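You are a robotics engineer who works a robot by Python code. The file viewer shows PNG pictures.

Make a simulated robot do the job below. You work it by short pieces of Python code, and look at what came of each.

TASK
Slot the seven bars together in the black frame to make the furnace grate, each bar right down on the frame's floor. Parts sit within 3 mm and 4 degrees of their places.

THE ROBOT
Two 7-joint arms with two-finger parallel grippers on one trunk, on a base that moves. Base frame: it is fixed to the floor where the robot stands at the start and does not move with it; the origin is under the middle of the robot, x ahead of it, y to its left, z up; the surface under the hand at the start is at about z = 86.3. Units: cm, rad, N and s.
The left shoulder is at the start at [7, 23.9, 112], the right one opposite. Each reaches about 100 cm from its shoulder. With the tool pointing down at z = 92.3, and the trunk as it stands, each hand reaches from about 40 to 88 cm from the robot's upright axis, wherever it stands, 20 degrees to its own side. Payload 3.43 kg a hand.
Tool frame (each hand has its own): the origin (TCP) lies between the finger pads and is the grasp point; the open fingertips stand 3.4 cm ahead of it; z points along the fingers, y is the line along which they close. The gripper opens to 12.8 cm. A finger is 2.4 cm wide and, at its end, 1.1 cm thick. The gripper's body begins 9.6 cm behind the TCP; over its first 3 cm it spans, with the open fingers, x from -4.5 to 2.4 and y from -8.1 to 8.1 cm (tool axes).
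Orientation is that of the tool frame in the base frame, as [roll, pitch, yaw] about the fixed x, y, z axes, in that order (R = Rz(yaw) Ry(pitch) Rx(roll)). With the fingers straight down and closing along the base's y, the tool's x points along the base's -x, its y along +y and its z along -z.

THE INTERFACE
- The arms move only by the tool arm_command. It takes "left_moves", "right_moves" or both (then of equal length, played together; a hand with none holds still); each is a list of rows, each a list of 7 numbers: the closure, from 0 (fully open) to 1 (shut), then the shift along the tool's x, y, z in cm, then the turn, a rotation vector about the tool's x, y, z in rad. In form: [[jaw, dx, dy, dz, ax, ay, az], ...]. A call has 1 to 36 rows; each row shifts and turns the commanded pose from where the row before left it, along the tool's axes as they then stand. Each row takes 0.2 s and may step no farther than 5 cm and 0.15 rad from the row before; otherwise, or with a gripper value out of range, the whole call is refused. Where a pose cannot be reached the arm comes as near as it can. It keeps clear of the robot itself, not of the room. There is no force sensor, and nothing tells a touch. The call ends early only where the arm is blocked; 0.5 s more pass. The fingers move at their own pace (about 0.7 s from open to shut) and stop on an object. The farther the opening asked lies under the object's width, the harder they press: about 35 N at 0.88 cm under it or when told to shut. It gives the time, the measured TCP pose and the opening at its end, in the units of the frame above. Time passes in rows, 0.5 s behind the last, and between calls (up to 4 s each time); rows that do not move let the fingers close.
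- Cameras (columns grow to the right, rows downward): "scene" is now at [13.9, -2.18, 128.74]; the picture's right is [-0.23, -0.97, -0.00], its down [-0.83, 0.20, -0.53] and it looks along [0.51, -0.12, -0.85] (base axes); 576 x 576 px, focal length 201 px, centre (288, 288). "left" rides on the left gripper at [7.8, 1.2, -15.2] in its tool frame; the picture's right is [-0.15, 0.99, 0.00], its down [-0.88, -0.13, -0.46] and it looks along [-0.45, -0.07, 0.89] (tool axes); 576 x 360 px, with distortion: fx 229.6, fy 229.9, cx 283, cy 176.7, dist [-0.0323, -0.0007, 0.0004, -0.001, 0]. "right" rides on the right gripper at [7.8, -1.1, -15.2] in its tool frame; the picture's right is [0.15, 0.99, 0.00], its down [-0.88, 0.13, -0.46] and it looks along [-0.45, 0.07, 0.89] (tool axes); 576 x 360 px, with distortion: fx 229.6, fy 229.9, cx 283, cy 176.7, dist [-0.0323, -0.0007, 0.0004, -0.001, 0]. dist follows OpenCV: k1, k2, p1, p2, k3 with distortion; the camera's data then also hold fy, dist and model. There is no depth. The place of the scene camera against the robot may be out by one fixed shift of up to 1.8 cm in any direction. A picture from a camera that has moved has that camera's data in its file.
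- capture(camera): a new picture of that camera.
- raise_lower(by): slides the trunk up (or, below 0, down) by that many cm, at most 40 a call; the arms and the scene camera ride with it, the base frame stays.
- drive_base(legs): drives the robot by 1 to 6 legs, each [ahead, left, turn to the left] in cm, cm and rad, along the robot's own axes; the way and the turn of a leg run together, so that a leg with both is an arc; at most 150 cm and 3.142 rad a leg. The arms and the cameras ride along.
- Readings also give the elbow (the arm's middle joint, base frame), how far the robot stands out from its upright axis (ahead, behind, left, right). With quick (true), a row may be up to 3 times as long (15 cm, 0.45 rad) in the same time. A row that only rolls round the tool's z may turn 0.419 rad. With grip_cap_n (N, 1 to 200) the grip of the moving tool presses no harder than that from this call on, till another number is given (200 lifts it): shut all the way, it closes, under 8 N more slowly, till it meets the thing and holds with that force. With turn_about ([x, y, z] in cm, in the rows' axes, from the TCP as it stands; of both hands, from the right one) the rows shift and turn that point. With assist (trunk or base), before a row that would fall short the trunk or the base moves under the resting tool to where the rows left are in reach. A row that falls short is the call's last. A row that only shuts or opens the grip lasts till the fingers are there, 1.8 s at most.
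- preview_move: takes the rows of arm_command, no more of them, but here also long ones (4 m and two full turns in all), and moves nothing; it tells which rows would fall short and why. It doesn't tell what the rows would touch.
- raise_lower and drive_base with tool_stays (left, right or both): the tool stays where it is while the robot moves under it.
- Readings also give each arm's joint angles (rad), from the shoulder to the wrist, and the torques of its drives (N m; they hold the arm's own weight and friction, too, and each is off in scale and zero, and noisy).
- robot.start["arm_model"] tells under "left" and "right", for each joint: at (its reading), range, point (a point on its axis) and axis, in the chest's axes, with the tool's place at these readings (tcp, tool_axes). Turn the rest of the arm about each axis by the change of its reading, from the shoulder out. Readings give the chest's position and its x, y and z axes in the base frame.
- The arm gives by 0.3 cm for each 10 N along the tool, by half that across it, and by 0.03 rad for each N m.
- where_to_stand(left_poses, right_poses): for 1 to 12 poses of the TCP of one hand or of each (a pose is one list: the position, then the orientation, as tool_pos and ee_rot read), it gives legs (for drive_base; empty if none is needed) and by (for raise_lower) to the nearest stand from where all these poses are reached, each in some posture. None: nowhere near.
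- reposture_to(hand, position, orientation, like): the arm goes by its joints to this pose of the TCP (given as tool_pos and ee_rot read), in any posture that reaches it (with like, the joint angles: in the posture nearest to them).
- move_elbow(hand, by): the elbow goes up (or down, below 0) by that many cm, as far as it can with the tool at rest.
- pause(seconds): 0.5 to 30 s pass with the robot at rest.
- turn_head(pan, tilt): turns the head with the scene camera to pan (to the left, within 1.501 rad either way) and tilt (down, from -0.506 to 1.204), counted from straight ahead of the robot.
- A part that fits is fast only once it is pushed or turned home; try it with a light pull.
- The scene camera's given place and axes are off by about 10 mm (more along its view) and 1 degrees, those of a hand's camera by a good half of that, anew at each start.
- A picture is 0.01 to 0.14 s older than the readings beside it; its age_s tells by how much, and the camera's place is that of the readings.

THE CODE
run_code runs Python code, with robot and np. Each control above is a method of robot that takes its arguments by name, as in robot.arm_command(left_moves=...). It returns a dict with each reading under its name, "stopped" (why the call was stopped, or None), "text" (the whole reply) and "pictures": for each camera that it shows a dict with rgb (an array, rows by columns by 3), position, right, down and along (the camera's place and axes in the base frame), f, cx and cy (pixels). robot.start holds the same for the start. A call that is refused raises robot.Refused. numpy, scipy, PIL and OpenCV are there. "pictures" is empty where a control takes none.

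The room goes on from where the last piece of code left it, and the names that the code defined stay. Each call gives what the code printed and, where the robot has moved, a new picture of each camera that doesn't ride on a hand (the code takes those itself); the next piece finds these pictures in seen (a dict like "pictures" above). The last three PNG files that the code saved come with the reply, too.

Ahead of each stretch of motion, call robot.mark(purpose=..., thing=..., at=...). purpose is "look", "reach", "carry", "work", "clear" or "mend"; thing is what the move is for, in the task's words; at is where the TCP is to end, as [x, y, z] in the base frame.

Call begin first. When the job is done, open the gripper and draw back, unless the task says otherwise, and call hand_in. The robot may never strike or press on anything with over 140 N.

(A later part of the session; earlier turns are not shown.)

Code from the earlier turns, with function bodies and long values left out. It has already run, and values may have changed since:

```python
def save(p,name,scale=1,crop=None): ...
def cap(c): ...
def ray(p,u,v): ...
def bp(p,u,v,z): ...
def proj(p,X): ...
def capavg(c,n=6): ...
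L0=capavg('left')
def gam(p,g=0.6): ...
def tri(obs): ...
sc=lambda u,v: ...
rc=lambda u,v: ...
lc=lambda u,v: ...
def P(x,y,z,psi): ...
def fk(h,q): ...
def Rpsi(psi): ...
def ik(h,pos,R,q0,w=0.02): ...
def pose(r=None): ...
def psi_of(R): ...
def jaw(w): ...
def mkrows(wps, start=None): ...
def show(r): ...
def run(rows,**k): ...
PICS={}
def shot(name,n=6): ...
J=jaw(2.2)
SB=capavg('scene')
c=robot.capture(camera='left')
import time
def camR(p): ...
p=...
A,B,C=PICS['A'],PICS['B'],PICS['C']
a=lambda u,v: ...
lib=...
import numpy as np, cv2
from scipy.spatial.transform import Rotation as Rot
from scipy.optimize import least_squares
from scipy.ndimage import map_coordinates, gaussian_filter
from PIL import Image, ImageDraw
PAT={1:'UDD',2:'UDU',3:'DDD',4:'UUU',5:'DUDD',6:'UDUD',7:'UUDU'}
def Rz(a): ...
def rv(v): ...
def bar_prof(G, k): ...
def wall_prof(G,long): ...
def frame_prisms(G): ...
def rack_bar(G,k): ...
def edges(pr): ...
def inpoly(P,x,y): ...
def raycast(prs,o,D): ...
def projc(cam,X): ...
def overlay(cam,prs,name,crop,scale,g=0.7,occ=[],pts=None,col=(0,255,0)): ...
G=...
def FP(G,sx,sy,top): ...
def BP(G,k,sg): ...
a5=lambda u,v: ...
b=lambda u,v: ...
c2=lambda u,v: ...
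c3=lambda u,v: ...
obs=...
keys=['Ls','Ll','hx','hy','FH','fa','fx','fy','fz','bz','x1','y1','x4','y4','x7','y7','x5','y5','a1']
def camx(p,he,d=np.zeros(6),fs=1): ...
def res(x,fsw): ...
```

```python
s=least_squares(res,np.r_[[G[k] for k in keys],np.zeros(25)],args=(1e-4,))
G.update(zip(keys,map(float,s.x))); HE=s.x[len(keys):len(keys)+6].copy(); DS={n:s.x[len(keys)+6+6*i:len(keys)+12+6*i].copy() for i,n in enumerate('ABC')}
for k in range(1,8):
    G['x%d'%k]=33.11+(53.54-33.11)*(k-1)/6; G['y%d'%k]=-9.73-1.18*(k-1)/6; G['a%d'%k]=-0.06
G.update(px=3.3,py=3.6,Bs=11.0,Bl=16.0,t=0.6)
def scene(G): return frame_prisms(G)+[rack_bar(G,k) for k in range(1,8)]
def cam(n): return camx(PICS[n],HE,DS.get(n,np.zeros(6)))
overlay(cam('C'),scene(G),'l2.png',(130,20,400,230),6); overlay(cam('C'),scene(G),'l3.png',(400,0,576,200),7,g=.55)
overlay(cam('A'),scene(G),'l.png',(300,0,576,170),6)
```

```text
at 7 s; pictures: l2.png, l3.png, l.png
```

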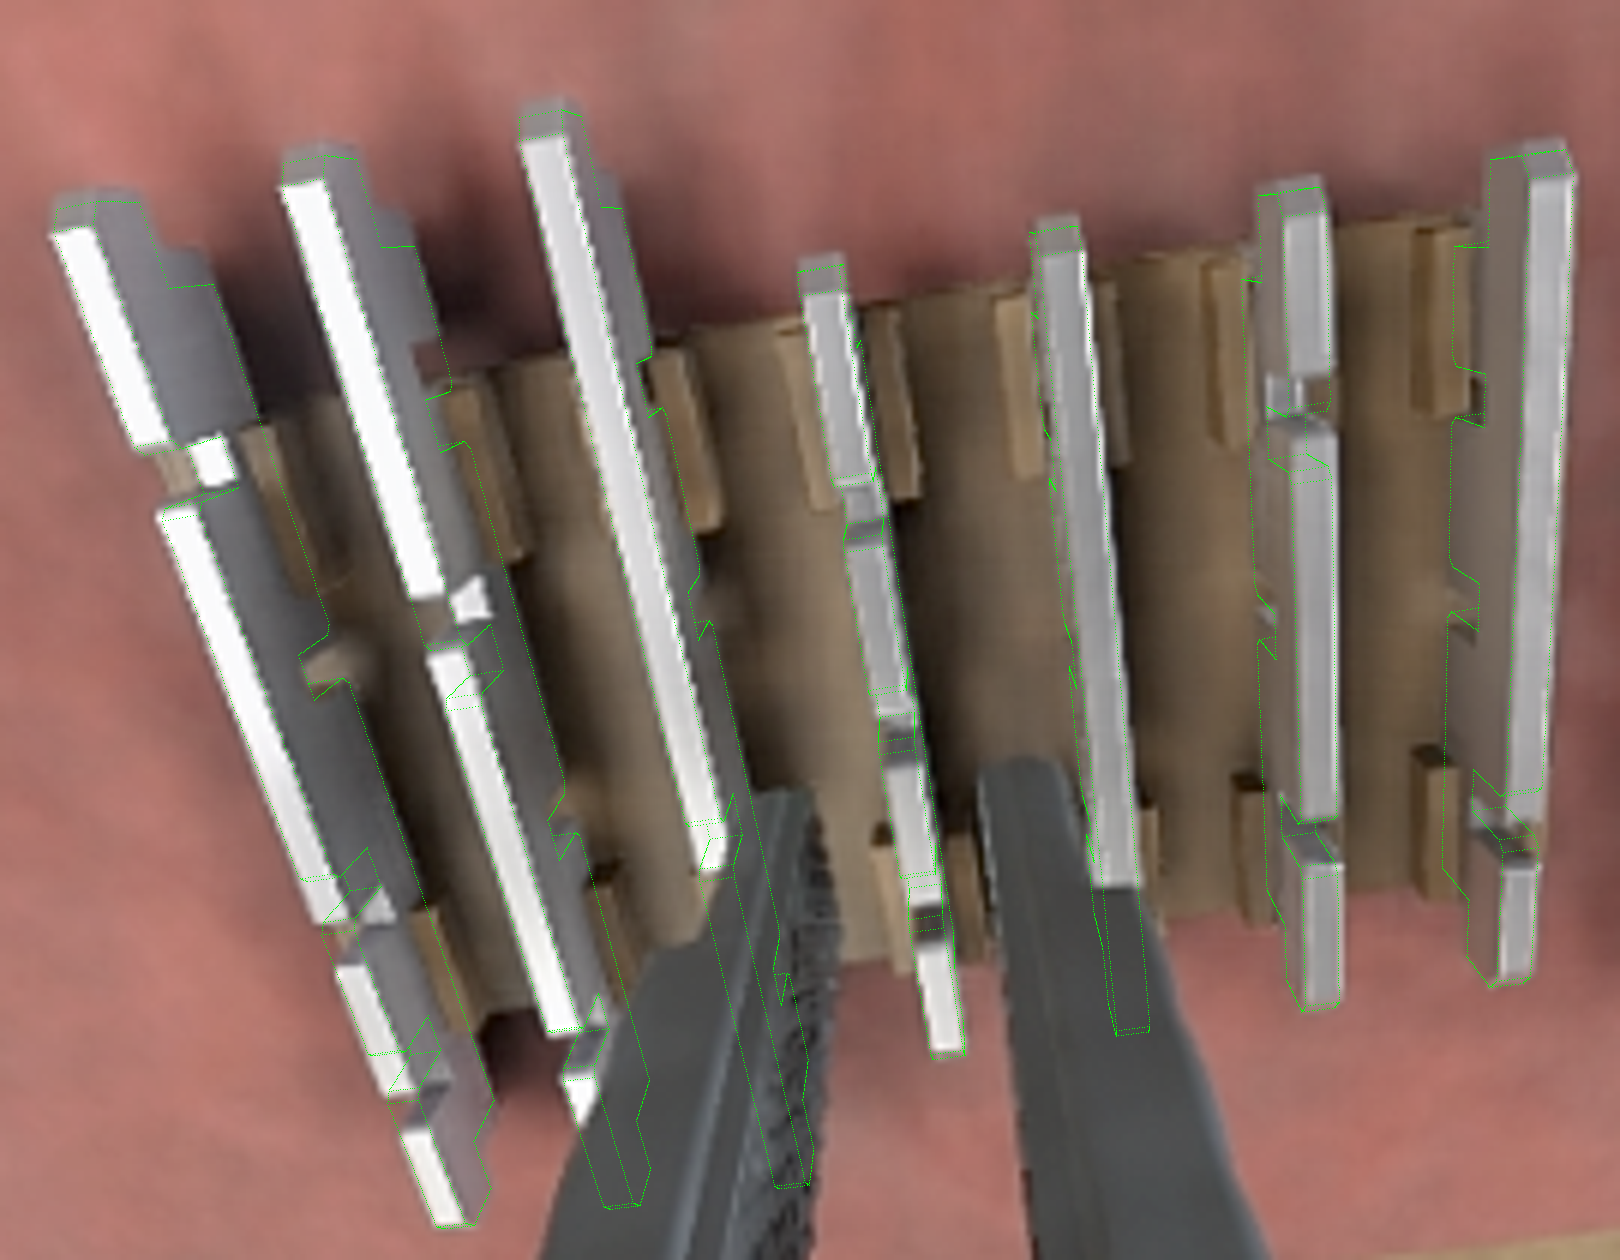

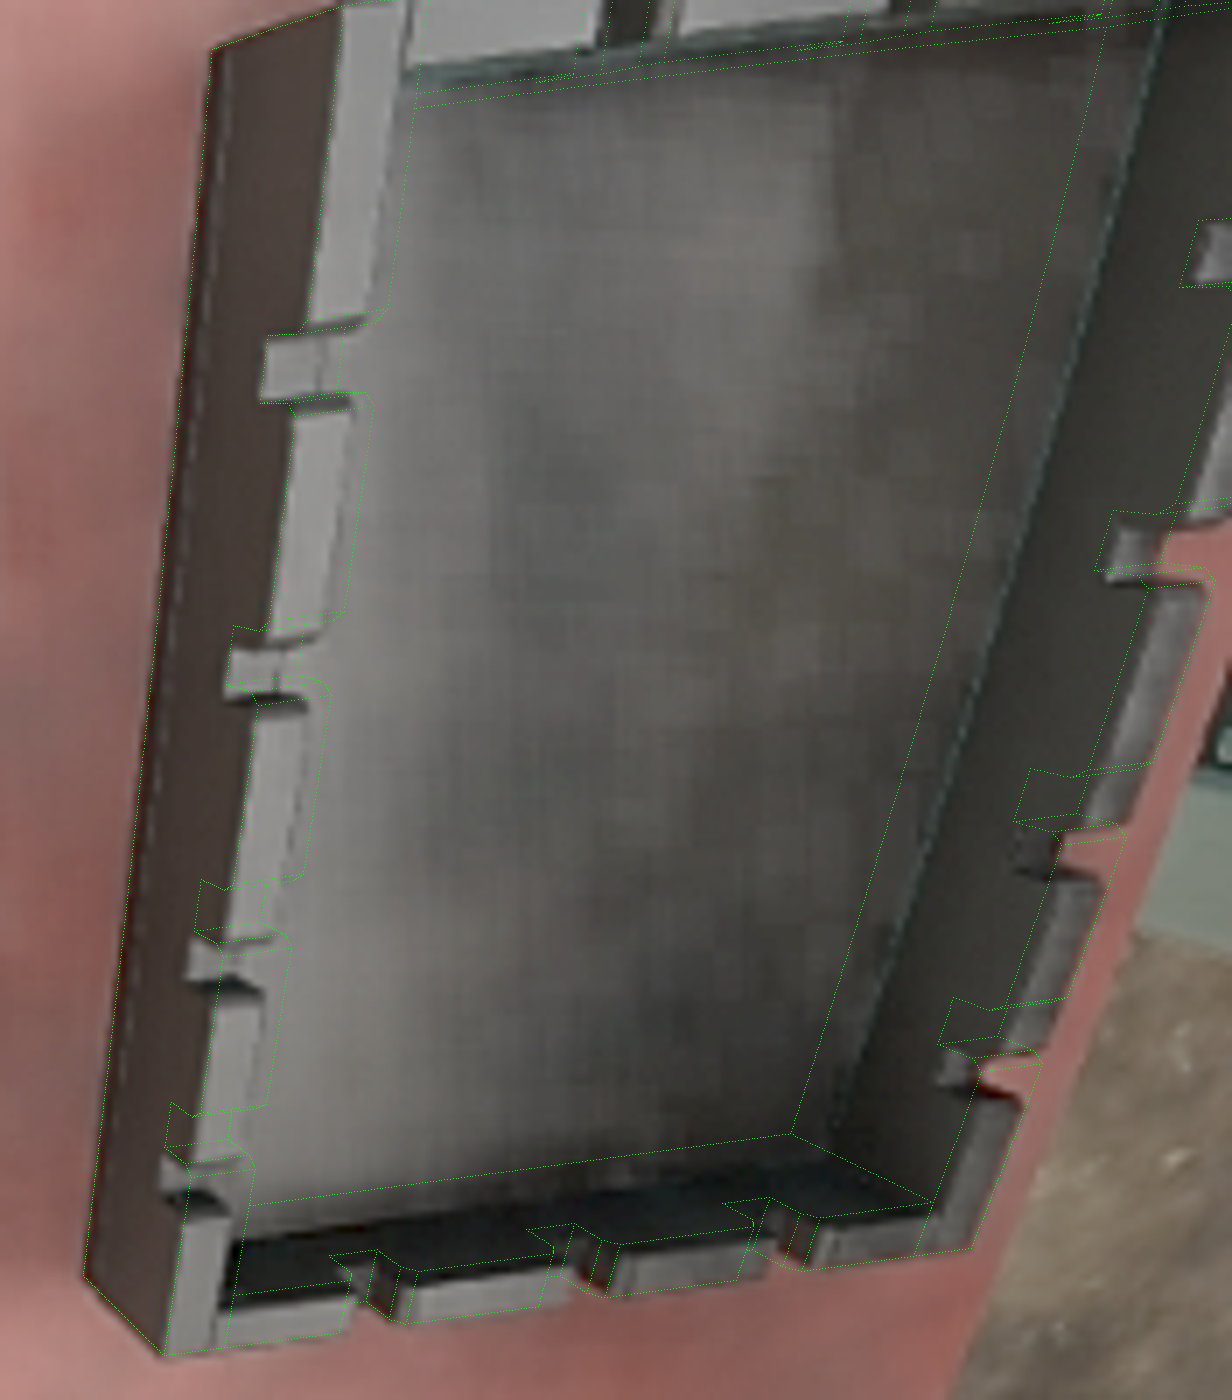

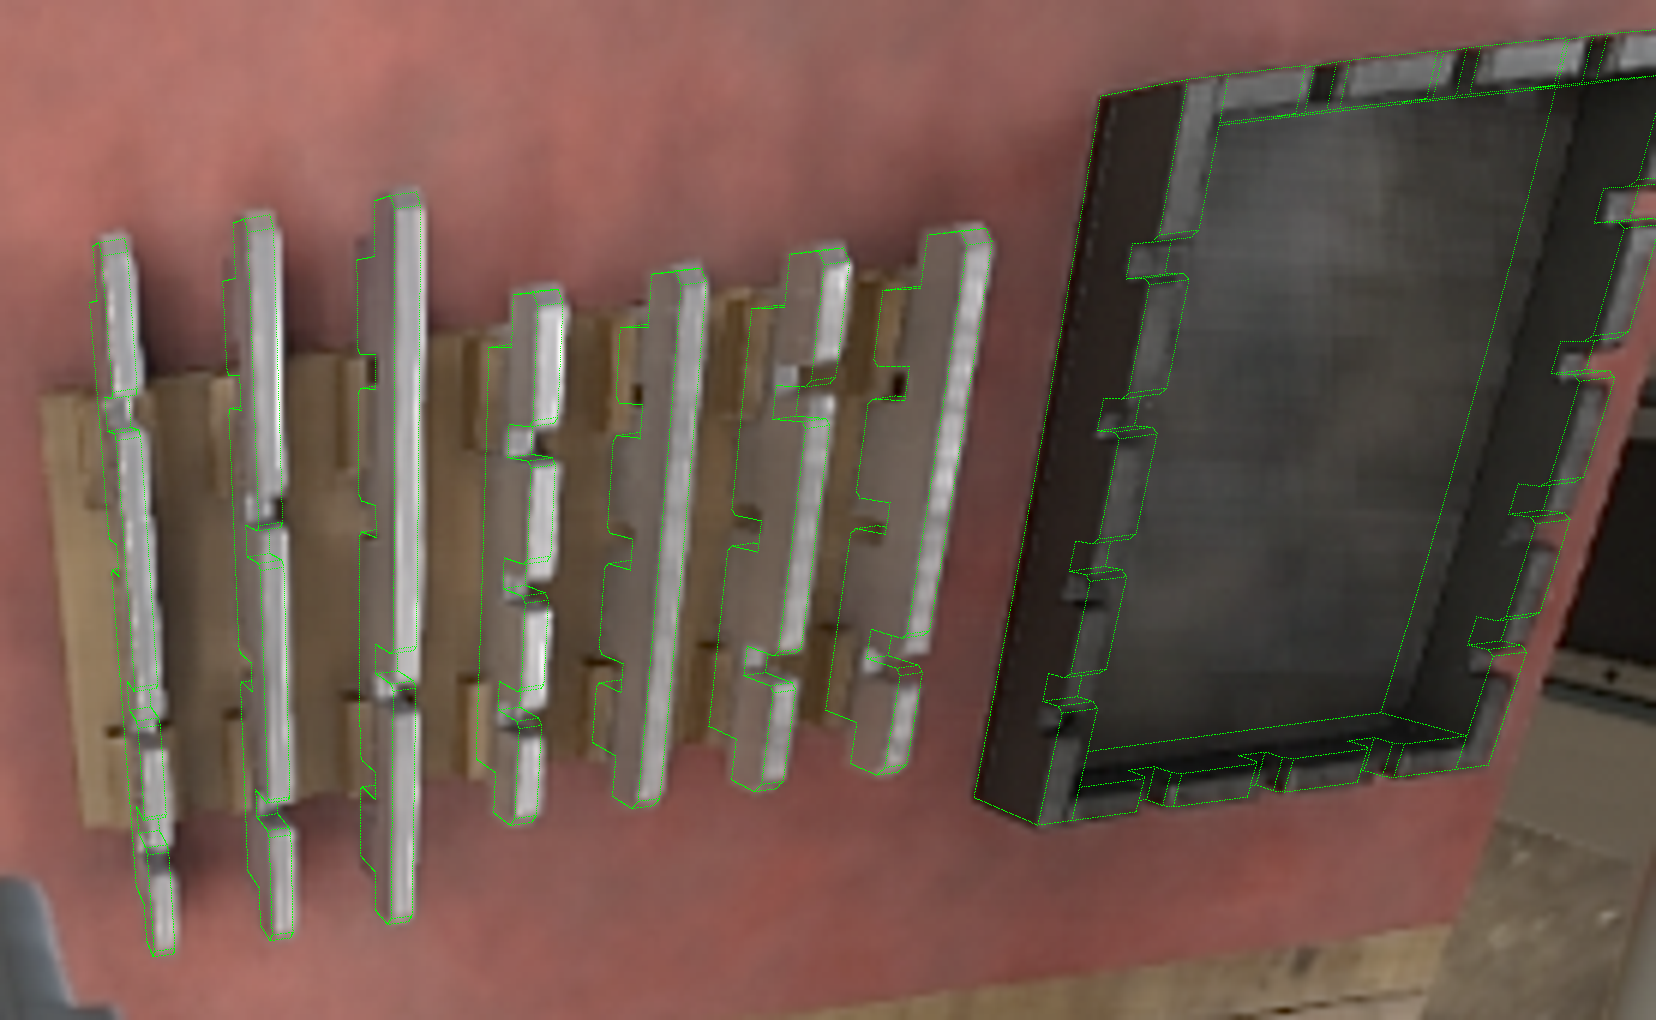

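```python
def rect(cam,o,eu,ev,ur,vr,res=50,g=.65):
    us=np.arange(ur[0],ur[1],1/res); vs=np.arange(vr[0],vr[1],1/res); U,V=np.meshgrid(us,vs)
    X=o+U.reshape(-1,1)*np.array(eu)+V.reshape(-1,1)*np.array(ev); uv=projc(cam,X).astype(np.float32)
    im=cv2.remap((255*(cam[2]['rgb']/255.)**g).astype(np.uint8),uv[:,0].reshape(U.shape),uv[:,1].reshape(U.shape),cv2.INTER_CUBIC)
    im=Image.fromarray(im); d=ImageDraw.Draw(im)
    for u in range(int(np.ceil(ur[0])),int(ur[1])+1): x=(u-ur[0])*res; d.line((x,0,x,8),fill=(0,255,0)); d.text((x+2,6),str(u),fill=(255,255,0))
    for v in range(int(np.ceil(vr[0])),int(vr[1])+1): y=(v-vr[0])*res; d.line((0,y,8,y),fill=(0,255,0)); d.text((10,y-4),str(v),fill=(255,255,0))
    return im
def stack(ims,name,axis=0):
    if axis==0:
        W=max(i.width for i in ims); H=sum(i.height+3 for i in ims); o=Image.new('RGB',(W,H)); y=0
        for i in ims: o.paste(i,(0,y)); y+=i.height+3
    else:
        W=sum(i.width+3 for i in ims); H=max(i.height for i in ims); o=Image.new('RGB',(W,H)); x=0
        for i in ims: o.paste(i,(x,0)); x+=i.width+3
    o.save(name)
ims=[]
for k in range(1,8):
    _,_,_,R,o=rack_bar(G,k)
    for n in 'CA': ims.append(rect(cam(n),o,R[:,0],R[:,1],(-10,10),(-0.7,0.9),60))
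stack(ims,'l.png')
R=Rz(G['fa']); o=np.array([G['fx'],G['fy'],G['fz']])
stack([rect(cam(n),o,R[:,1],R[:,0],(-10,10),(-7.5,7.5),45,.55) for n in 'BC'],'l2.png')
ims=[]
for k,n in ((1,'A'),(2,'A'),(3,'A'),(5,'A'),(6,'C'),(7,'C')):
    _,_,_,R,o=rack_bar(G,k); sg=-1 if n=='A' else 1
    ims.append(rect(cam(n),o+sg*R[:,1]*0.3,R[:,0],-R[:,2],(-10,10),(-0.5,3.6),55))
stack(ims,'l3.png')
```

```text
at 7 s; pictures: l.png, l2.png, l3.png
```

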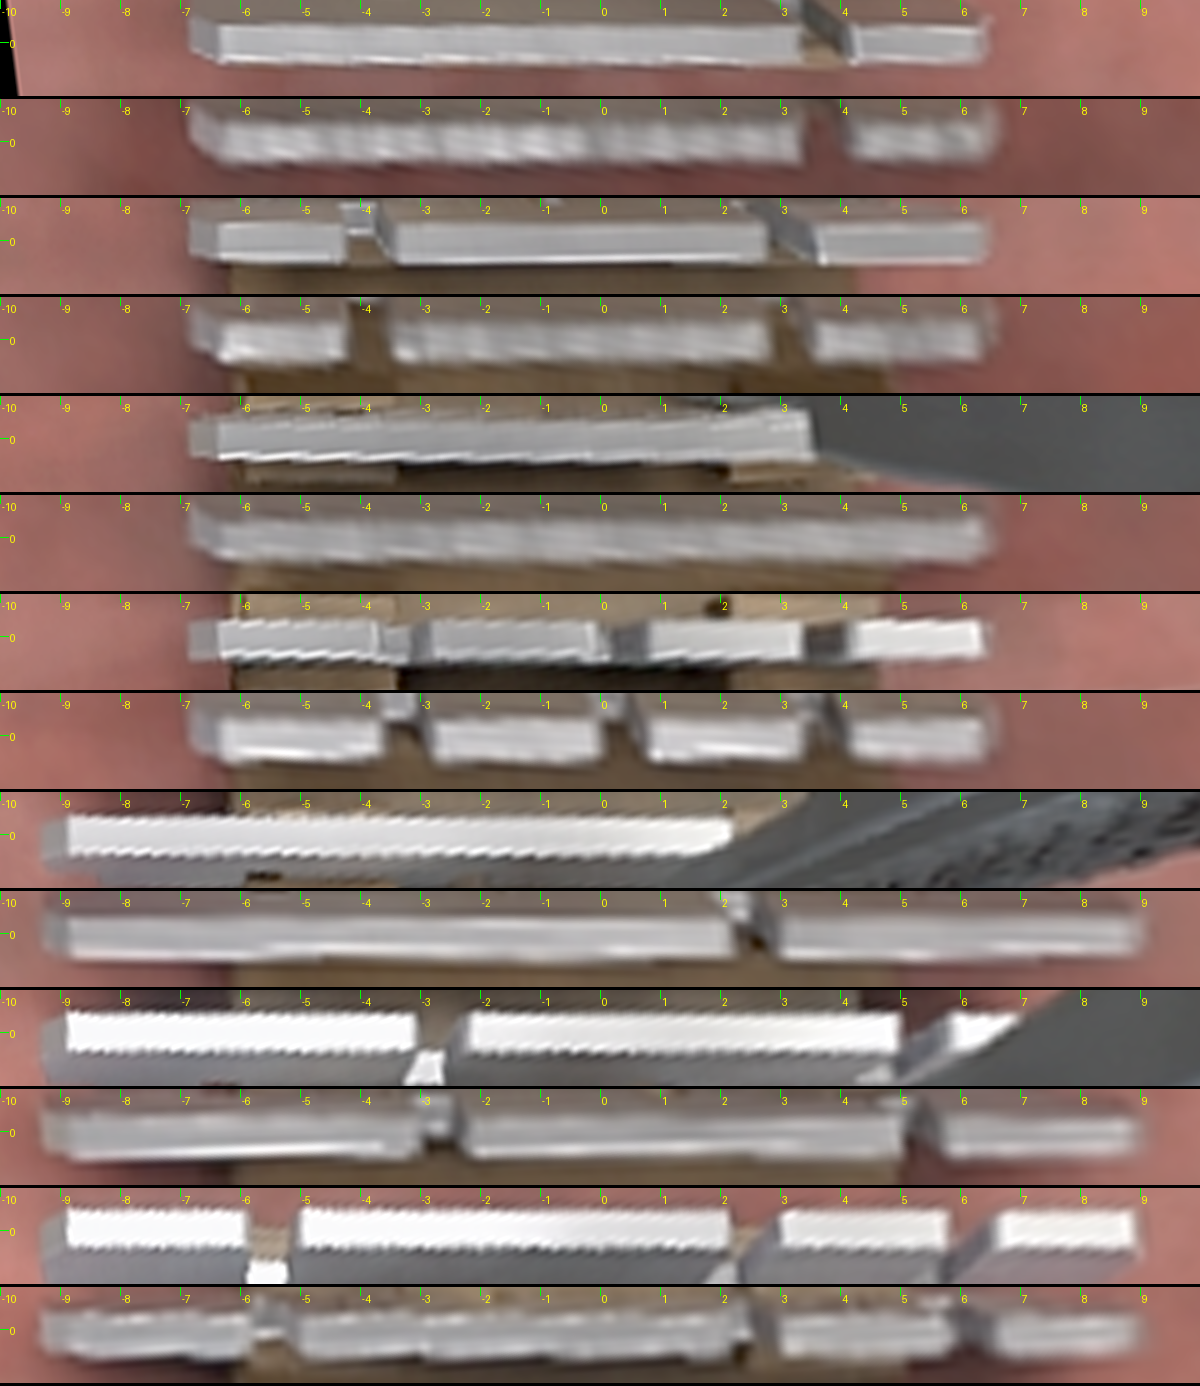

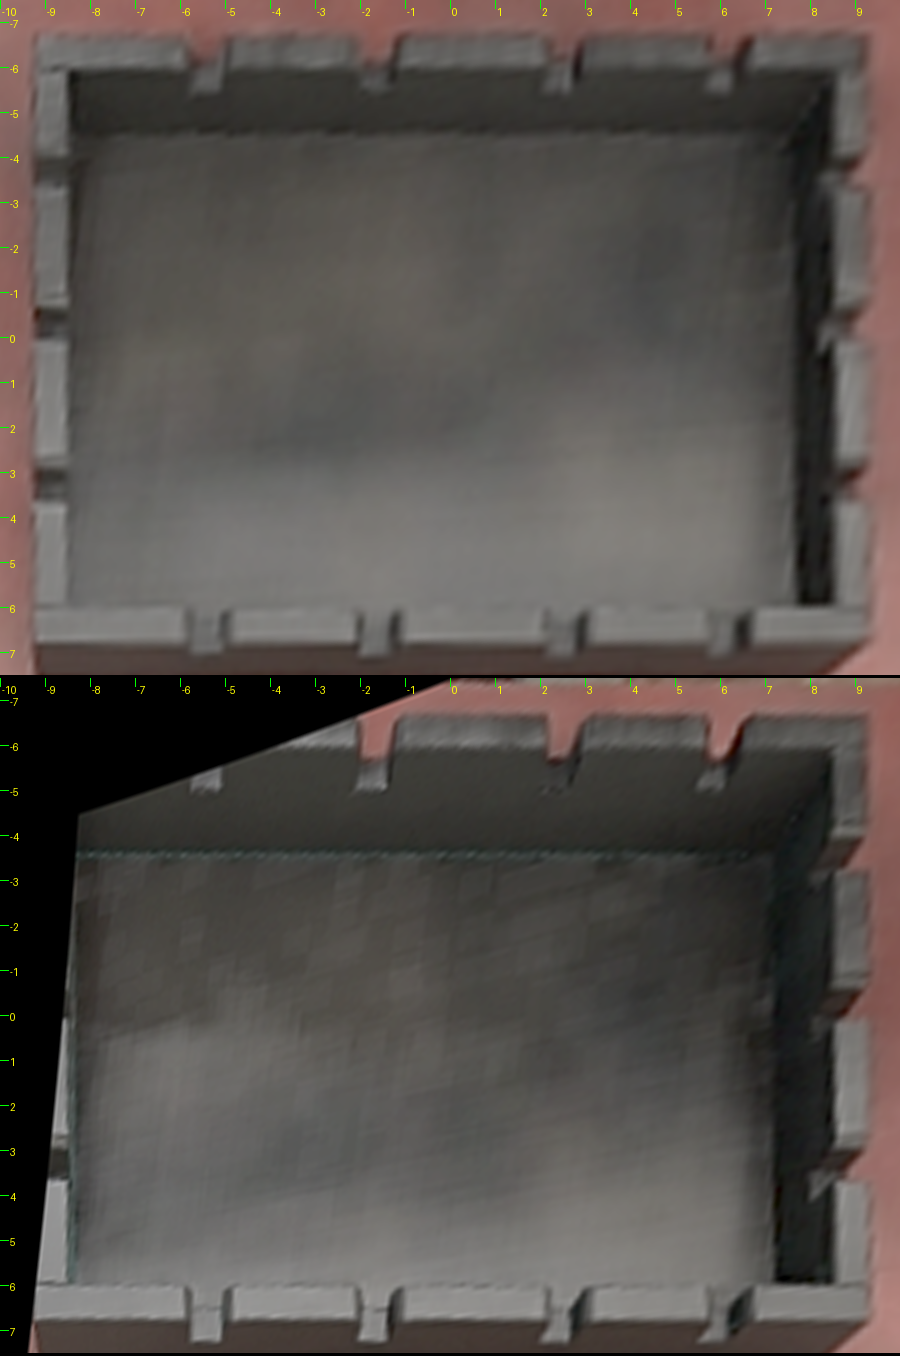

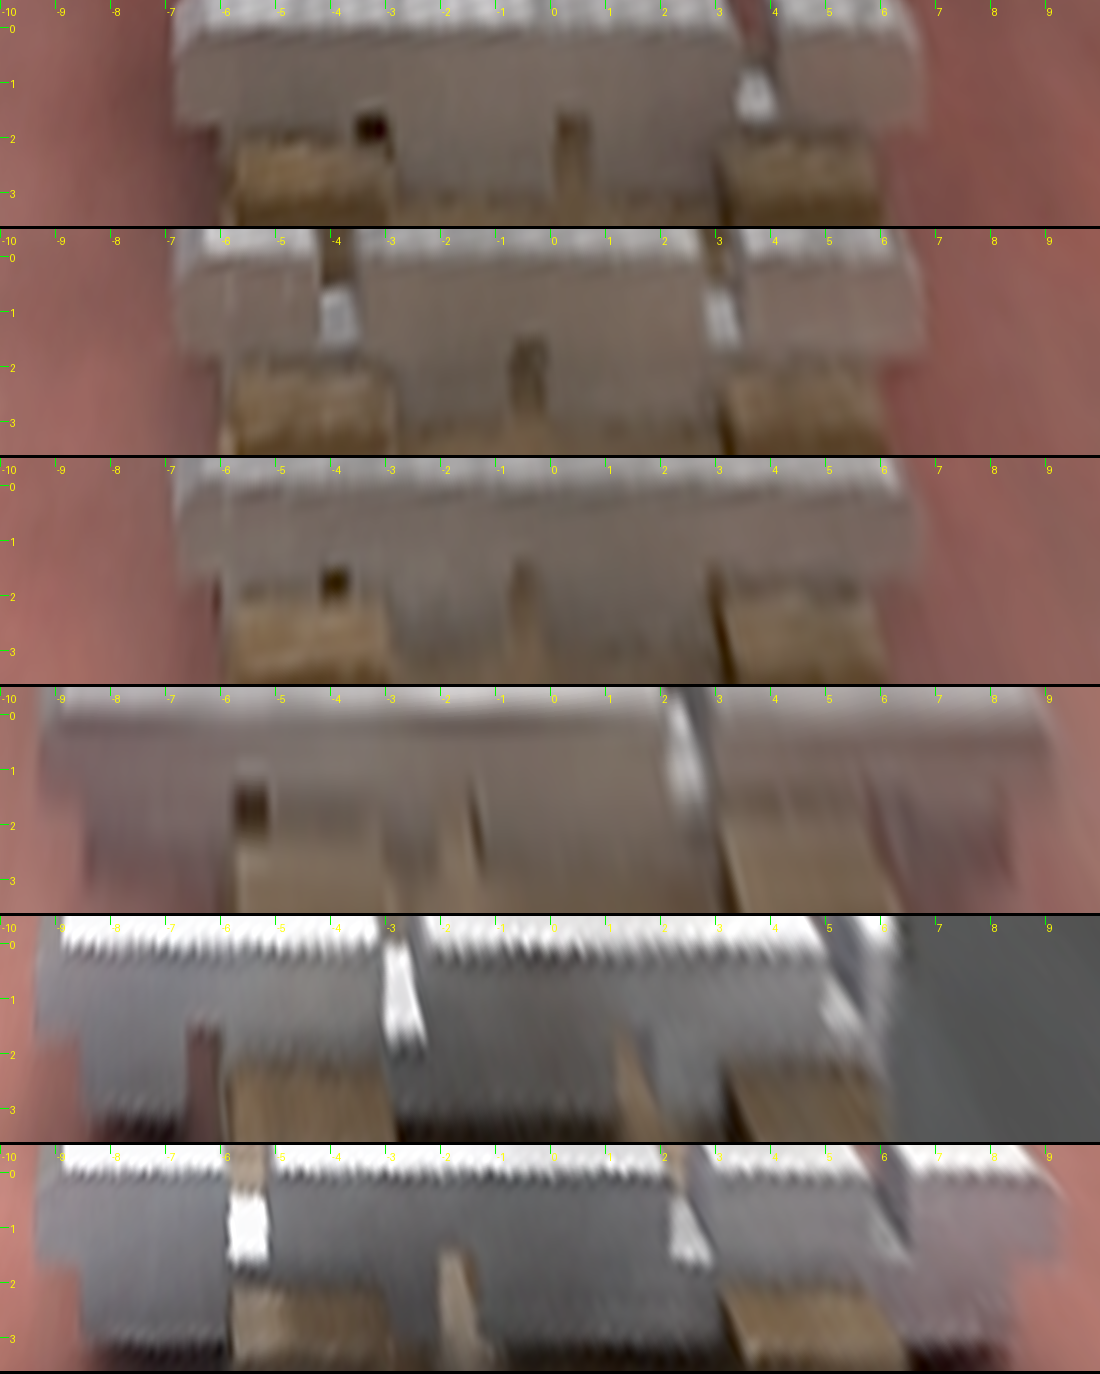

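```python
lib2=r'''
SG={1:-1,2:1,3:1,4:-1,5:1,6:-1,7:1}     # +1: the rack's left end goes to far (short) or left (long)
SLOT={2:'Y0',3:'Y1',4:'Y2',1:'Y3',6:'X0',7:'X1',5:'X2'}
def notches(G,k):
    c=[G['X%d'%i] for i in range(3)] if k<5 else [G['Y%d'%i] for i in range(4)]
    return c if SG[k]>0 else [-v for v in c[::-1]]
def bar_prof(G,k):
    pat=PAT[k]; n=len(pat); L=(G['Ls'] if n==3 else G['Ll'])/2; Lb=(G['Bs'] if n==3 else G['Bl'])/2
    cs=notches(G,k); H,e,w,c,d,ce=G['H'],G['ear'],G['nw']/2,G['nc'],G['nd'],G['ce']; cv=G['ncv']
    P=[(L,-e),(L,-G['cev']),(L-ce,0)]
    for s,t in zip(cs,pat):
        if t=='U': P+=[(s+w+c,0),(s+w,-cv),(s+w,-d),(s-w,-d),(s-w,-cv),(s-w-c,0)]
    P+=[(-L+ce,0),(-L,-G['cev']),(-L,-e),(-Lb,-e),(-Lb,-H)]
    for s,t in list(zip(cs,pat))[::-1]:
        if t=='D': P+=[(s-w-c,-H),(s-w,-H+cv),(s-w,-H+d),(s+w,-H+d),(s+w,-H+cv),(s+w+c,-H)]
    P+=[(Lb,-H),(Lb,-e)]
    return np.array(P)
def wall_prof(G,long):
    L=G['hy'] if long else G['hx']-G['wt']; cs=[G['Y%d'%i] for i in range(4)] if long else [G['X%d'%i] for i in range(3)]
    w,c,d,H=G['sw']/2,G['sc'],G['sd'],G['FD']; cv=G['scv']
    P=[(L,-H),(L,0)]
    for s in cs: P+=[(s+w+c,0),(s+w,-cv),(s+w,-d),(s-w,-d),(s-w,-cv),(s-w-c,0)]
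    return np.array(P+[(-L,0),(-L,-H)])
def box(nm,R,o,s0,s1,h0,h1,t): return (nm,np.array([(s1,h0),(s1,h1),(s0,h1),(s0,h0)],float),t,R,np.array(o,float))
def frame_prisms(G):
    R=Rz(G['fa']); o=np.array([G['fx'],G['fy'],G['fz']]); out=[]
    for sg,nm in ((1,'far'),(-1,'near')): out.append((nm,wall_prof(G,1),G['wt'],R@Rz(np.pi/2),o+R@[sg*(G['hx']-G['wt']/2),0,0]))
    for sg,nm in ((1,'left'),(-1,'right')): out.append((nm,wall_prof(G,0),G['wt'],R,o+R@[0,sg*(G['hy']-G['wt']/2),0]))
    out.append(box('floor',R,o,-G['hx'],G['hx'],-G['FH'],-G['FD'],2*G['hy']))
    return out
def goal_pose(G,k):
    R=Rz(G['fa']); o=np.array([G['fx'],G['fy'],G['fz']-G['FD']+G['H']]); s=G[SLOT[k]]
    if k<5: return R@Rz(0 if SG[k]>0 else np.pi), o+R@[0,s,0]
    return R@Rz(np.pi/2*SG[k]), o+R@[s,0,0]
def placed_bar(G,k):
    R,o=goal_pose(G,k); return ('b%d'%k,bar_prof(G,k),G['t'],R,o+R@[G.get('ps%d'%k,0),G.get('pt%d'%k,0),G.get('ph%d'%k,0)])
def supports(G):
    out=[]
    for k in range(1,8):
        _,_,_,R,o=rack_bar(G,k)
        for sg in (-1,1):
            for s0,s1 in ((-6.0,-2.8),(2.9,6.2)): out.append(box('sup',R,o+R[:,1]*sg*0.65,s0,s1,-3.2,-1.8,0.68))
    return out
def lum(p):
    if 'lin' not in p: p['lin']=gaussian_filter(np.sqrt(p['rgb']/255.)*255,(0.6,0.6,0))
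    return p['lin']
def samples(cam,prs,occ,mask,step=2.0):
    E=np.concatenate([edges(q) for q in prs]); ids=[];ts=[]
    ua,ub=projc(cam,E[:,0]),projc(cam,E[:,1]); ln=np.linalg.norm(ub-ua,axis=1)
    zz=(E[:,0]-cam[0])@cam[1][:,2]
    for i,l in enumerate(ln):
        if l<3.5 or l>2000 or zz[i]<3: continue
        n=max(1,int((l-2.5)/step)); ts+=list((1.25+(np.arange(n)+.5)*(l-2.5)/n)/l); ids+=[i]*n
    ids=np.array(ids); ts=np.array(ts)
    X=E[ids,0]+ts[:,None]*(E[ids,1]-E[ids,0]); uv=projc(cam,X)
    T=projc(cam,X+1e-3*(E[ids,1]-E[ids,0]))-uv; T/=np.linalg.norm(T,axis=1)[:,None]; N=np.c_[-T[:,1],T[:,0]]
    h,w=cam[2]['rgb'].shape[:2]
    xc=(X-cam[0])@cam[1]
    ok=(uv[:,0]>4)&(uv[:,0]<w-5)&(uv[:,1]>4)&(uv[:,1]<h-5)&(xc[:,2]>3)&(np.hypot(xc[:,0],xc[:,1])<1.9*xc[:,2])
    ids,ts,X,uv,T,N=[a[ok] for a in (ids,ts,X,uv,T,N)]
    if mask is not None:
        ok=~mask[np.round(uv[:,1]).astype(int),np.round(uv[:,0]).astype(int)]; ids,ts,X,uv,T,N=[a[ok] for a in (ids,ts,X,uv,T,N)]
    allp=list(prs)+list(occ)
    tt,_=raycast(allp,cam[0],X-cam[0]); ok=tt>1-0.001
    ids,ts,X,uv,T,N=[a[ok] for a in (ids,ts,X,uv,T,N)]
    # faces beside the edge: it must be clean for 1.6 px on each side, and be a true crease or outline
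    xc=(X-cam[0])@cam[1]; f=cam[2]['f']; off=(np.c_[N,np.zeros(len(N))]*xc[:,2:]/f)@cam[1].T
    F=[raycast(allp,cam[0],X+k*off-cam[0]) for k in (-1.7,-.3,.3,1.7)]
    def nrm(fid):
        out=np.zeros((len(fid),3))
        for v in np.unique(fid):
            if v<0: continue
            nm,P,t,R,c=allp[v//100]; j=v%100
            if j<2: n=R[:,1]
            else: e=P[(j-1)%len(P)]-P[j-2]; n=R@np.array([e[1],0,-e[0]])/np.linalg.norm(e)
            out[fid==v]=n
        return out
    same=(np.abs((nrm(F[1][1])*nrm(F[2][1])).sum(1))>0.99)
    with np.errstate(all='ignore'): same&=np.abs(F[1][0]-F[2][0])<0.01
    ok=(F[0][1]==F[1][1])&(F[2][1]==F[3][1])&~same
    return [a[ok] for a in (ids,ts,uv,T,N)]
def measure(p,uv,T,N,rng):
    I=lum(p); s=np.arange(-rng-1,rng+1.01,0.25)
    prof=np.zeros((len(uv),len(s),3))
    for a in (-1,0,1):
        Q=uv[:,None]+s[None,:,None]*N[:,None]+a*T[:,None]
        for c in range(3): prof[:,:,c]+=map_coordinates(I[:,:,c],[Q[...,1],Q[...,0]],order=1)/3
    g=np.linalg.norm(prof[:,4:]-prof[:,:-4],axis=2); sc=s[2:-2]
    pk=(g[:,1:-1]>=g[:,:-2])&(g[:,1:-1]>g[:,2:]); sco=np.where(pk,np.sqrt(g[:,1:-1])*np.exp(-0.5*(sc[1:-1]/rng)**2),0)
    j=sco.argmax(1)+1; i=np.arange(len(uv)); a,b,c=g[i,j-1],g[i,j],g[i,j+1]
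    d=sc[j]+0.25*0.5*(a-c)/np.minimum(a-2*b+c,-1e-6)
    ok=(sco.max(1)>0)&(b>7)
    return uv+d[:,None]*N, np.where(ok,np.minimum(1,b/25),0)
def polymask(polys,grow=3):
    m=np.zeros((360,576),np.uint8)
    for q in polys: cv2.fillPoly(m,[np.round(np.array(q)).astype(np.int32)],1)
    return cv2.dilate(m,np.ones((2*grow+1,2*grow+1),np.uint8))>0
def fit(G,free,views,prior,rngs=(2.5,1.5,1.2),verbose=True,extra=None):
    # views: list of (camfun(G), prismfun(G), occfun(G), mask); prior: {key:(mean,sd)}
    G=dict(G)
    for rng in rngs:
        M=[]
        for cf,pf,of,mask in views:
            c=cf(G); ids,ts,uv,T,N=samples(c,pf(G),of(G),mask); q,w=measure(c[2],uv,T,N,rng); ok=w>0
            M.append((ids[ok],ts[ok],q[ok],N[ok],w[ok]))
        pk=[k for k in free if k in prior]; pm=np.array([prior[k][0] for k in pk]); ps=np.array([prior[k][1] for k in pk])
        def f(x,raw=False):
            g=dict(G); g.update(zip(free,x)); r=[]
            for (cf,pf,of,mask),(ids,ts,q,N,w) in zip(views,M):
                E=np.concatenate([edges(z) for z in pf(g)]); X=E[ids,0]+ts[:,None]*(E[ids,1]-E[ids,0])
                e=((projc(cf(g),X)-q)*N).sum(1)
                r.append(e if raw else w*np.sign(e)*np.sqrt(np.log1p((e/0.4)**2))*0.6)
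            if raw: return r
            r.append((np.array([g[k] for k in pk])-pm)/ps)
            if extra: r.append(extra(g))
            return np.concatenate(r)
        s=least_squares(f,[G[k] for k in free],x_scale='jac',max_nfev=12,diff_step=None)
        G.update(zip(free,map(float,s.x)))
        if verbose: print('rng',rng,[(len(e),round(float(np.median(np.abs(e))),2)) for e in f(s.x,True)])
    try: sd=dict(zip(free,np.sqrt(np.diag(np.linalg.pinv(s.jac.T@s.jac)))))
    except Exception: sd={}
    return G,sd,M
'''
open('lib2.py','w').write(lib2); exec(lib2)
G.update(Y0=6.2,Y1=2.56,Y2=-1.62,Y3=-5.42,X0=3.2,X1=-0.37,X2=-3.77,wt=0.8,FD=2.3,sw=0.68,sc=0.16,scv=0.2,nw=0.68,nc=0.1,ncv=0.2,H=3.15,ear=1.6,nd=1.6,Bs=11.85,Bl=16.85,Ls=13.55,Ll=18.55,ce=0.4,cev=0.4)
for i in range(6): G['he%d'%i]=float(HE[i])
def addview(n,d=np.zeros(6)):
    for i in range(6): G['%s_%d'%(n,i)]=float(d[i])
for n in 'ABC': addview(n,DS[n])
G['fs']=1.0
def camg(G,n): return camx(PICS[n],np.array([G['he%d'%i] for i in range(6)]),np.array([G['%s_%d'%(n,i)] for i in range(6)]),G['fs'])
body=[(0,360),(0,330),(82,282),(480,238),(540,290),(576,330),(576,360)]
M_open=polymask([body,np.array([(500,680),(597,445),(617,440),(635,380),(665,378),(678,430),(655,665)])/2.5,np.array([(732,367),(768,365),(782,418),(800,418),(890,630),(760,650)])/2.5])
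shape=['Ls','Ll','Bl','H','ear','nw','nc','nd','ce','cev','t','hx','hy','wt','sw','sc','sd','FH','FD','Y0','Y1','Y2','Y3','X0','X1','X2']
free=shape+['fa','fx','fy','fz','bz']+[c+str(k) for k in range(1,8) for c in 'xya']+['he%d'%i for i in range(6)]+['%s_%d'%(n,i) for n in 'ABC' for i in range(6)]
prior={k:(G[k],0.2) for k in shape}
for i in range(6):
    prior['he%d'%i]=(0,0.4 if i<3 else 0.01)
    for n in 'ABC': prior['%s_%d'%(n,i)]=(0,0.08 if i<3 else 0.002)
views=[((lambda g,n=n:camg(g,n)),scene,supports,M_open) for n in 'ABC']
t0=time.time(); G1,sd,M=fit(G,free,views,prior); print(time.time()-t0)
print({k:(round(G1[k],4),round(float(sd[k]),4)) for k in free})
overlay(camg(G1,'C'),scene(G1),'l2.png',(130,20,400,230),6,pts=M[2][2]); overlay(camg(G1,'C'),scene(G1),'l3.png',(400,0,576,200),7,g=.55,pts=M[2][2])
```

```text
rng 2.5 [(1052, 0.21), (808, 0.18), (1623, 0.17)]
rng 1.5 [(1059, 0.2), (807, 0.17), (1597, 0.16)]
rng 1.2 [(1048, 0.2), (790, 0.16), (1582, 0.16)]
31.209895849227905
{'Ls': (13.5983, 0.0643), 'Ll': (18.5674, 0.0823), 'Bl': (16.8613, 0.1363), 'H': (3.1115, 0.0294), 'ear': (1.7702, 0.0533), 'nw': (0.7087, 0.0315), 'nc': (0.0536, 0.0303), 'nd': (1.6086, 0.0491), 'ce': (0.5009, 0.0192), 'cev': (0.4687, 0.0787), 't': (0.639, 0.0052), 'hx': (6.7714, 0.0305), 'hy': (9.2656, 0.0386), 'wt': (0.747, 0.0095), 'sw': (0.7115, 0.0322), 'sc': (0.1659, 0.026), 'sd': (0.8023, 0.021), 'FH': (2.7526, 0.0202), 'FD': (2.1849, 0.0158), 'Y0': (6.1891, 0.0373), 'Y1': (2.6074, 0.025), 'Y2': (-1.5902, 0.03), 'Y3': (-5.3961, 0.0291), 'X0': (3.197, 0.0277), 'X1': (-0.4158, 0.0278), 'X2': (-3.8258, 0.0272), 'fa': (-0.054, 0.006), 'fx': (20.8748, 0.4238), 'fy': (-9.1306, 0.4314), 'fz': (89.6729, 0.4234), 'bz': (90.6331, 0.4187), 'x1': (32.8291, 0.4126), 'y1': (-9.7842, 0.4143),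 'a1': (-0.0528, 0.0061), 'x2': (36.2325, 0.4106), 'y2': (-9.9594, 0.4112), 'a2': (-0.0536, 0.0061), 'x3': (39.6214, 0.4092), 'y3': (-10.143, 0.4096), 'a3': (-0.0524, 0.0063), 'x4': (43.0258, 0.4083), 'y4': (-10.3386, 0.408), 'a4': (-0.0537, 0.0062), 'x5': (46.4319, 0.408), 'y5': (-10.526, 0.4088), 'a5': (-0.054, 0.006), 'x6': (49.836, 0.4082), 'y6': (-10.7071, 0.4086), 'a6': (-0.0541, 0.0059), 'x7': (53.2313, 0.409), 'y7': (-10.8877, 0.4108), 'a7': (-0.0543, 0.0059), 'he0': (-0.0014, 0.4), 'he1': (0.0, 0.4), 'he2': (0.0056, 0.3999), 'he3': (-0.0056, 0.002), 'he4': (0.0003, 0.0031), 'he5': (0.0026, 0.0052), 'A_0': (0.0076, 0.0651), 'A_1': (-0.0022, 0.0724), 'A_2': (0.0127, 0.0665), 'A_3': (0.0007, 0.0015), 'A_4': (0.0003, 0.0013), 'A_5': (0.0008, 0.0013), 'B_0': (-0.0425, 0.0589), 'B_1': (0.0702, 0.0634), 'B_2': (0.0219, 0.0574), 'B_3': (-0.0007, 0.0015), 'B_4': (0.0008, 0.0014), 'B_5': (-0.0008, 0.0013), 'C_0': (0.0349, 0.0578), 'C_1': (-0.0679, 0.063), 'C_2': (-0.0344, 0.0621), 'C_3': (-0.0002, 0.0014), 'C_4': (-0.001, 0.0013), 'C_5': (0.0001, 0.0012)}
at 7 s; pictures: l2.png, l3.png
```

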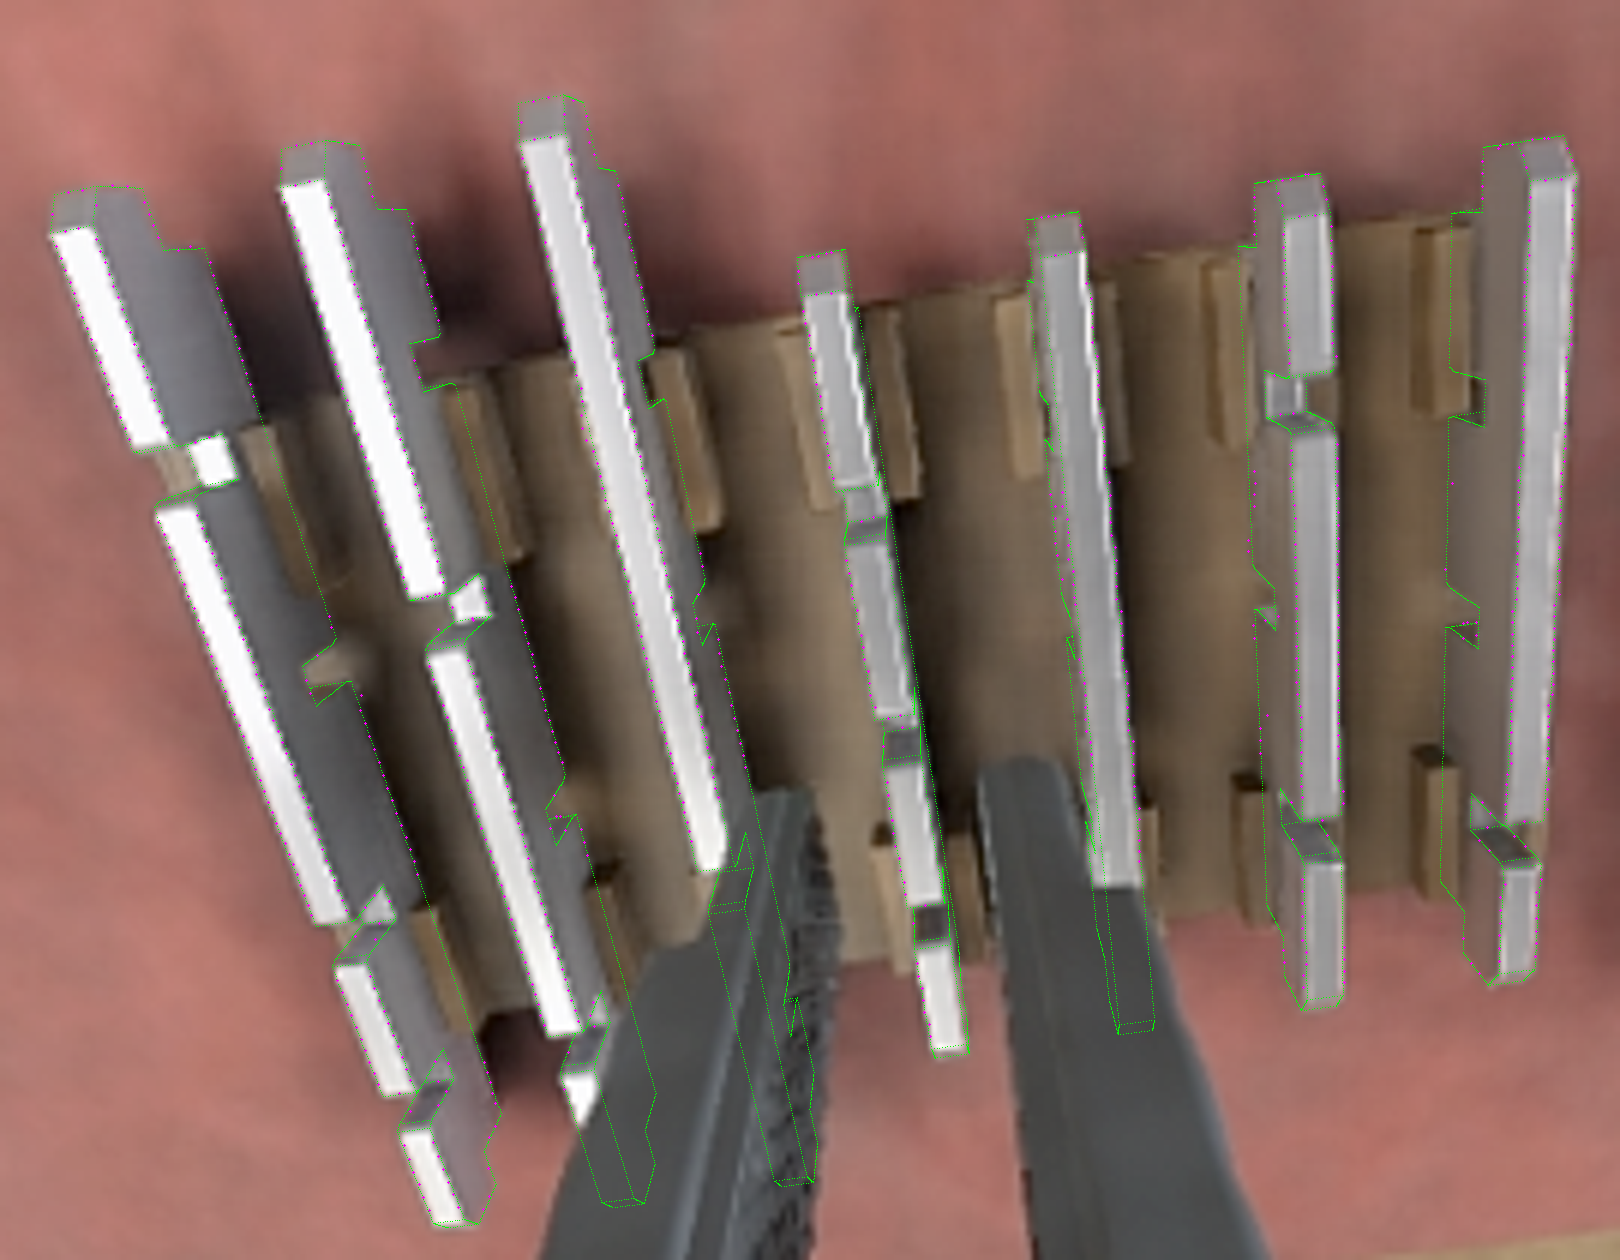

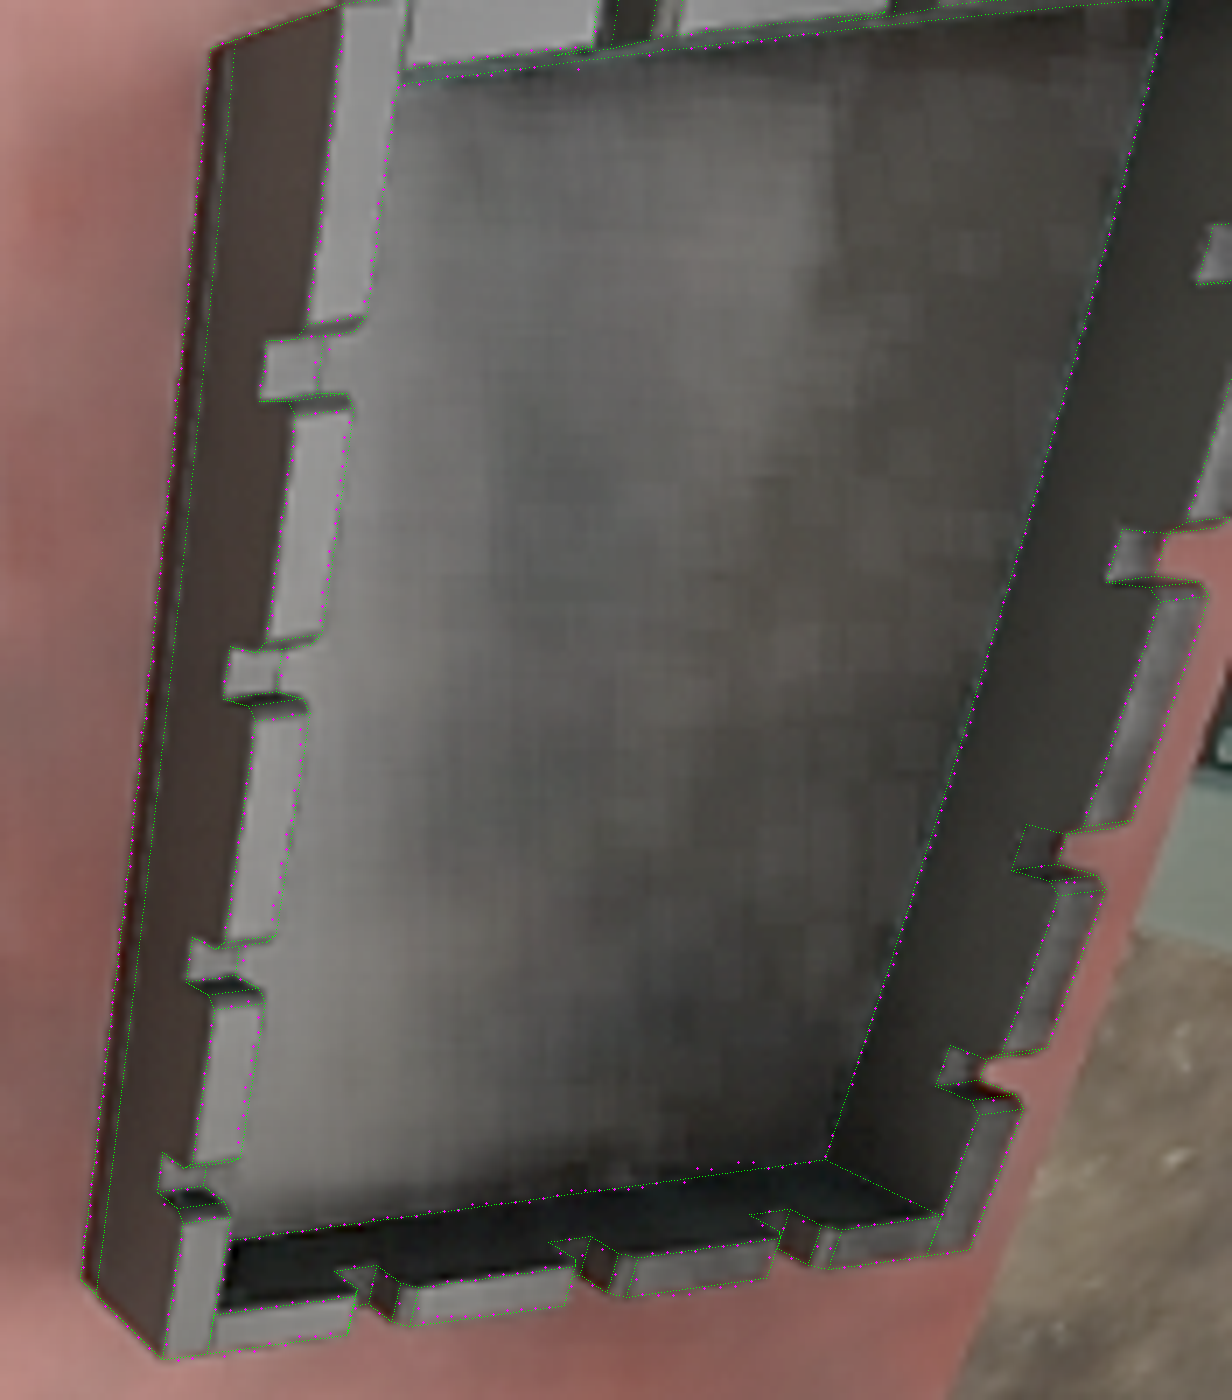

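```python
G=G1
# mean nominal camera pose in the tool frame
ks=['L0','A','B','C']
CT=np.mean([PICS[k]['tR'].T@(PICS[k]['position']-PICS[k]['tp']) for k in ks],0)
CR=Rot.from_matrix(np.array([PICS[k]['tR'].T@camR(PICS[k]) for k in ks])).mean().as_matrix(); print(CT,CR)
def toolcam(G,p):
    he=np.array([G['he%d'%i] for i in range(6)]); return (CT+CR@he[:3],CR@rv(he[3:]),p,1.0)
def fingers(w):
    return [box('f',np.eye(3),[0,sg*(w/2+.55),0],-1.2,1.2,-9.6,3.4,1.1) for sg in (-1,1)]
L0b=dict(L0)
overlay(toolcam(G,L0),fingers(12.8),'a.png',(140,140,240,240),8,g=.6); overlay(toolcam(G,L0),fingers(12.8),'b.png',(340,120,440,220),8,g=.6)
stack([Image.open('a.png'),Image.open('b.png')],'l.png',1)
overlay(toolcam(G,A),fingers(2.21),'l2.png',(190,130,370,280),8,g=.5)
save(gam(A,.5),'l3.png',3,(0,200,576,360))
```

```text
[  7.80607042   1.19034914 -15.31410536] [[-1.46261154e-01 -8.80584895e-01 -4.50752613e-01]
 [ 9.89245971e-01 -1.30328287e-01 -6.63848328e-02]
 [-2.88334778e-04 -4.55614728e-01  8.90177025e-01]]
at 7 s; pictures: l.png, l2.png, l3.png
```

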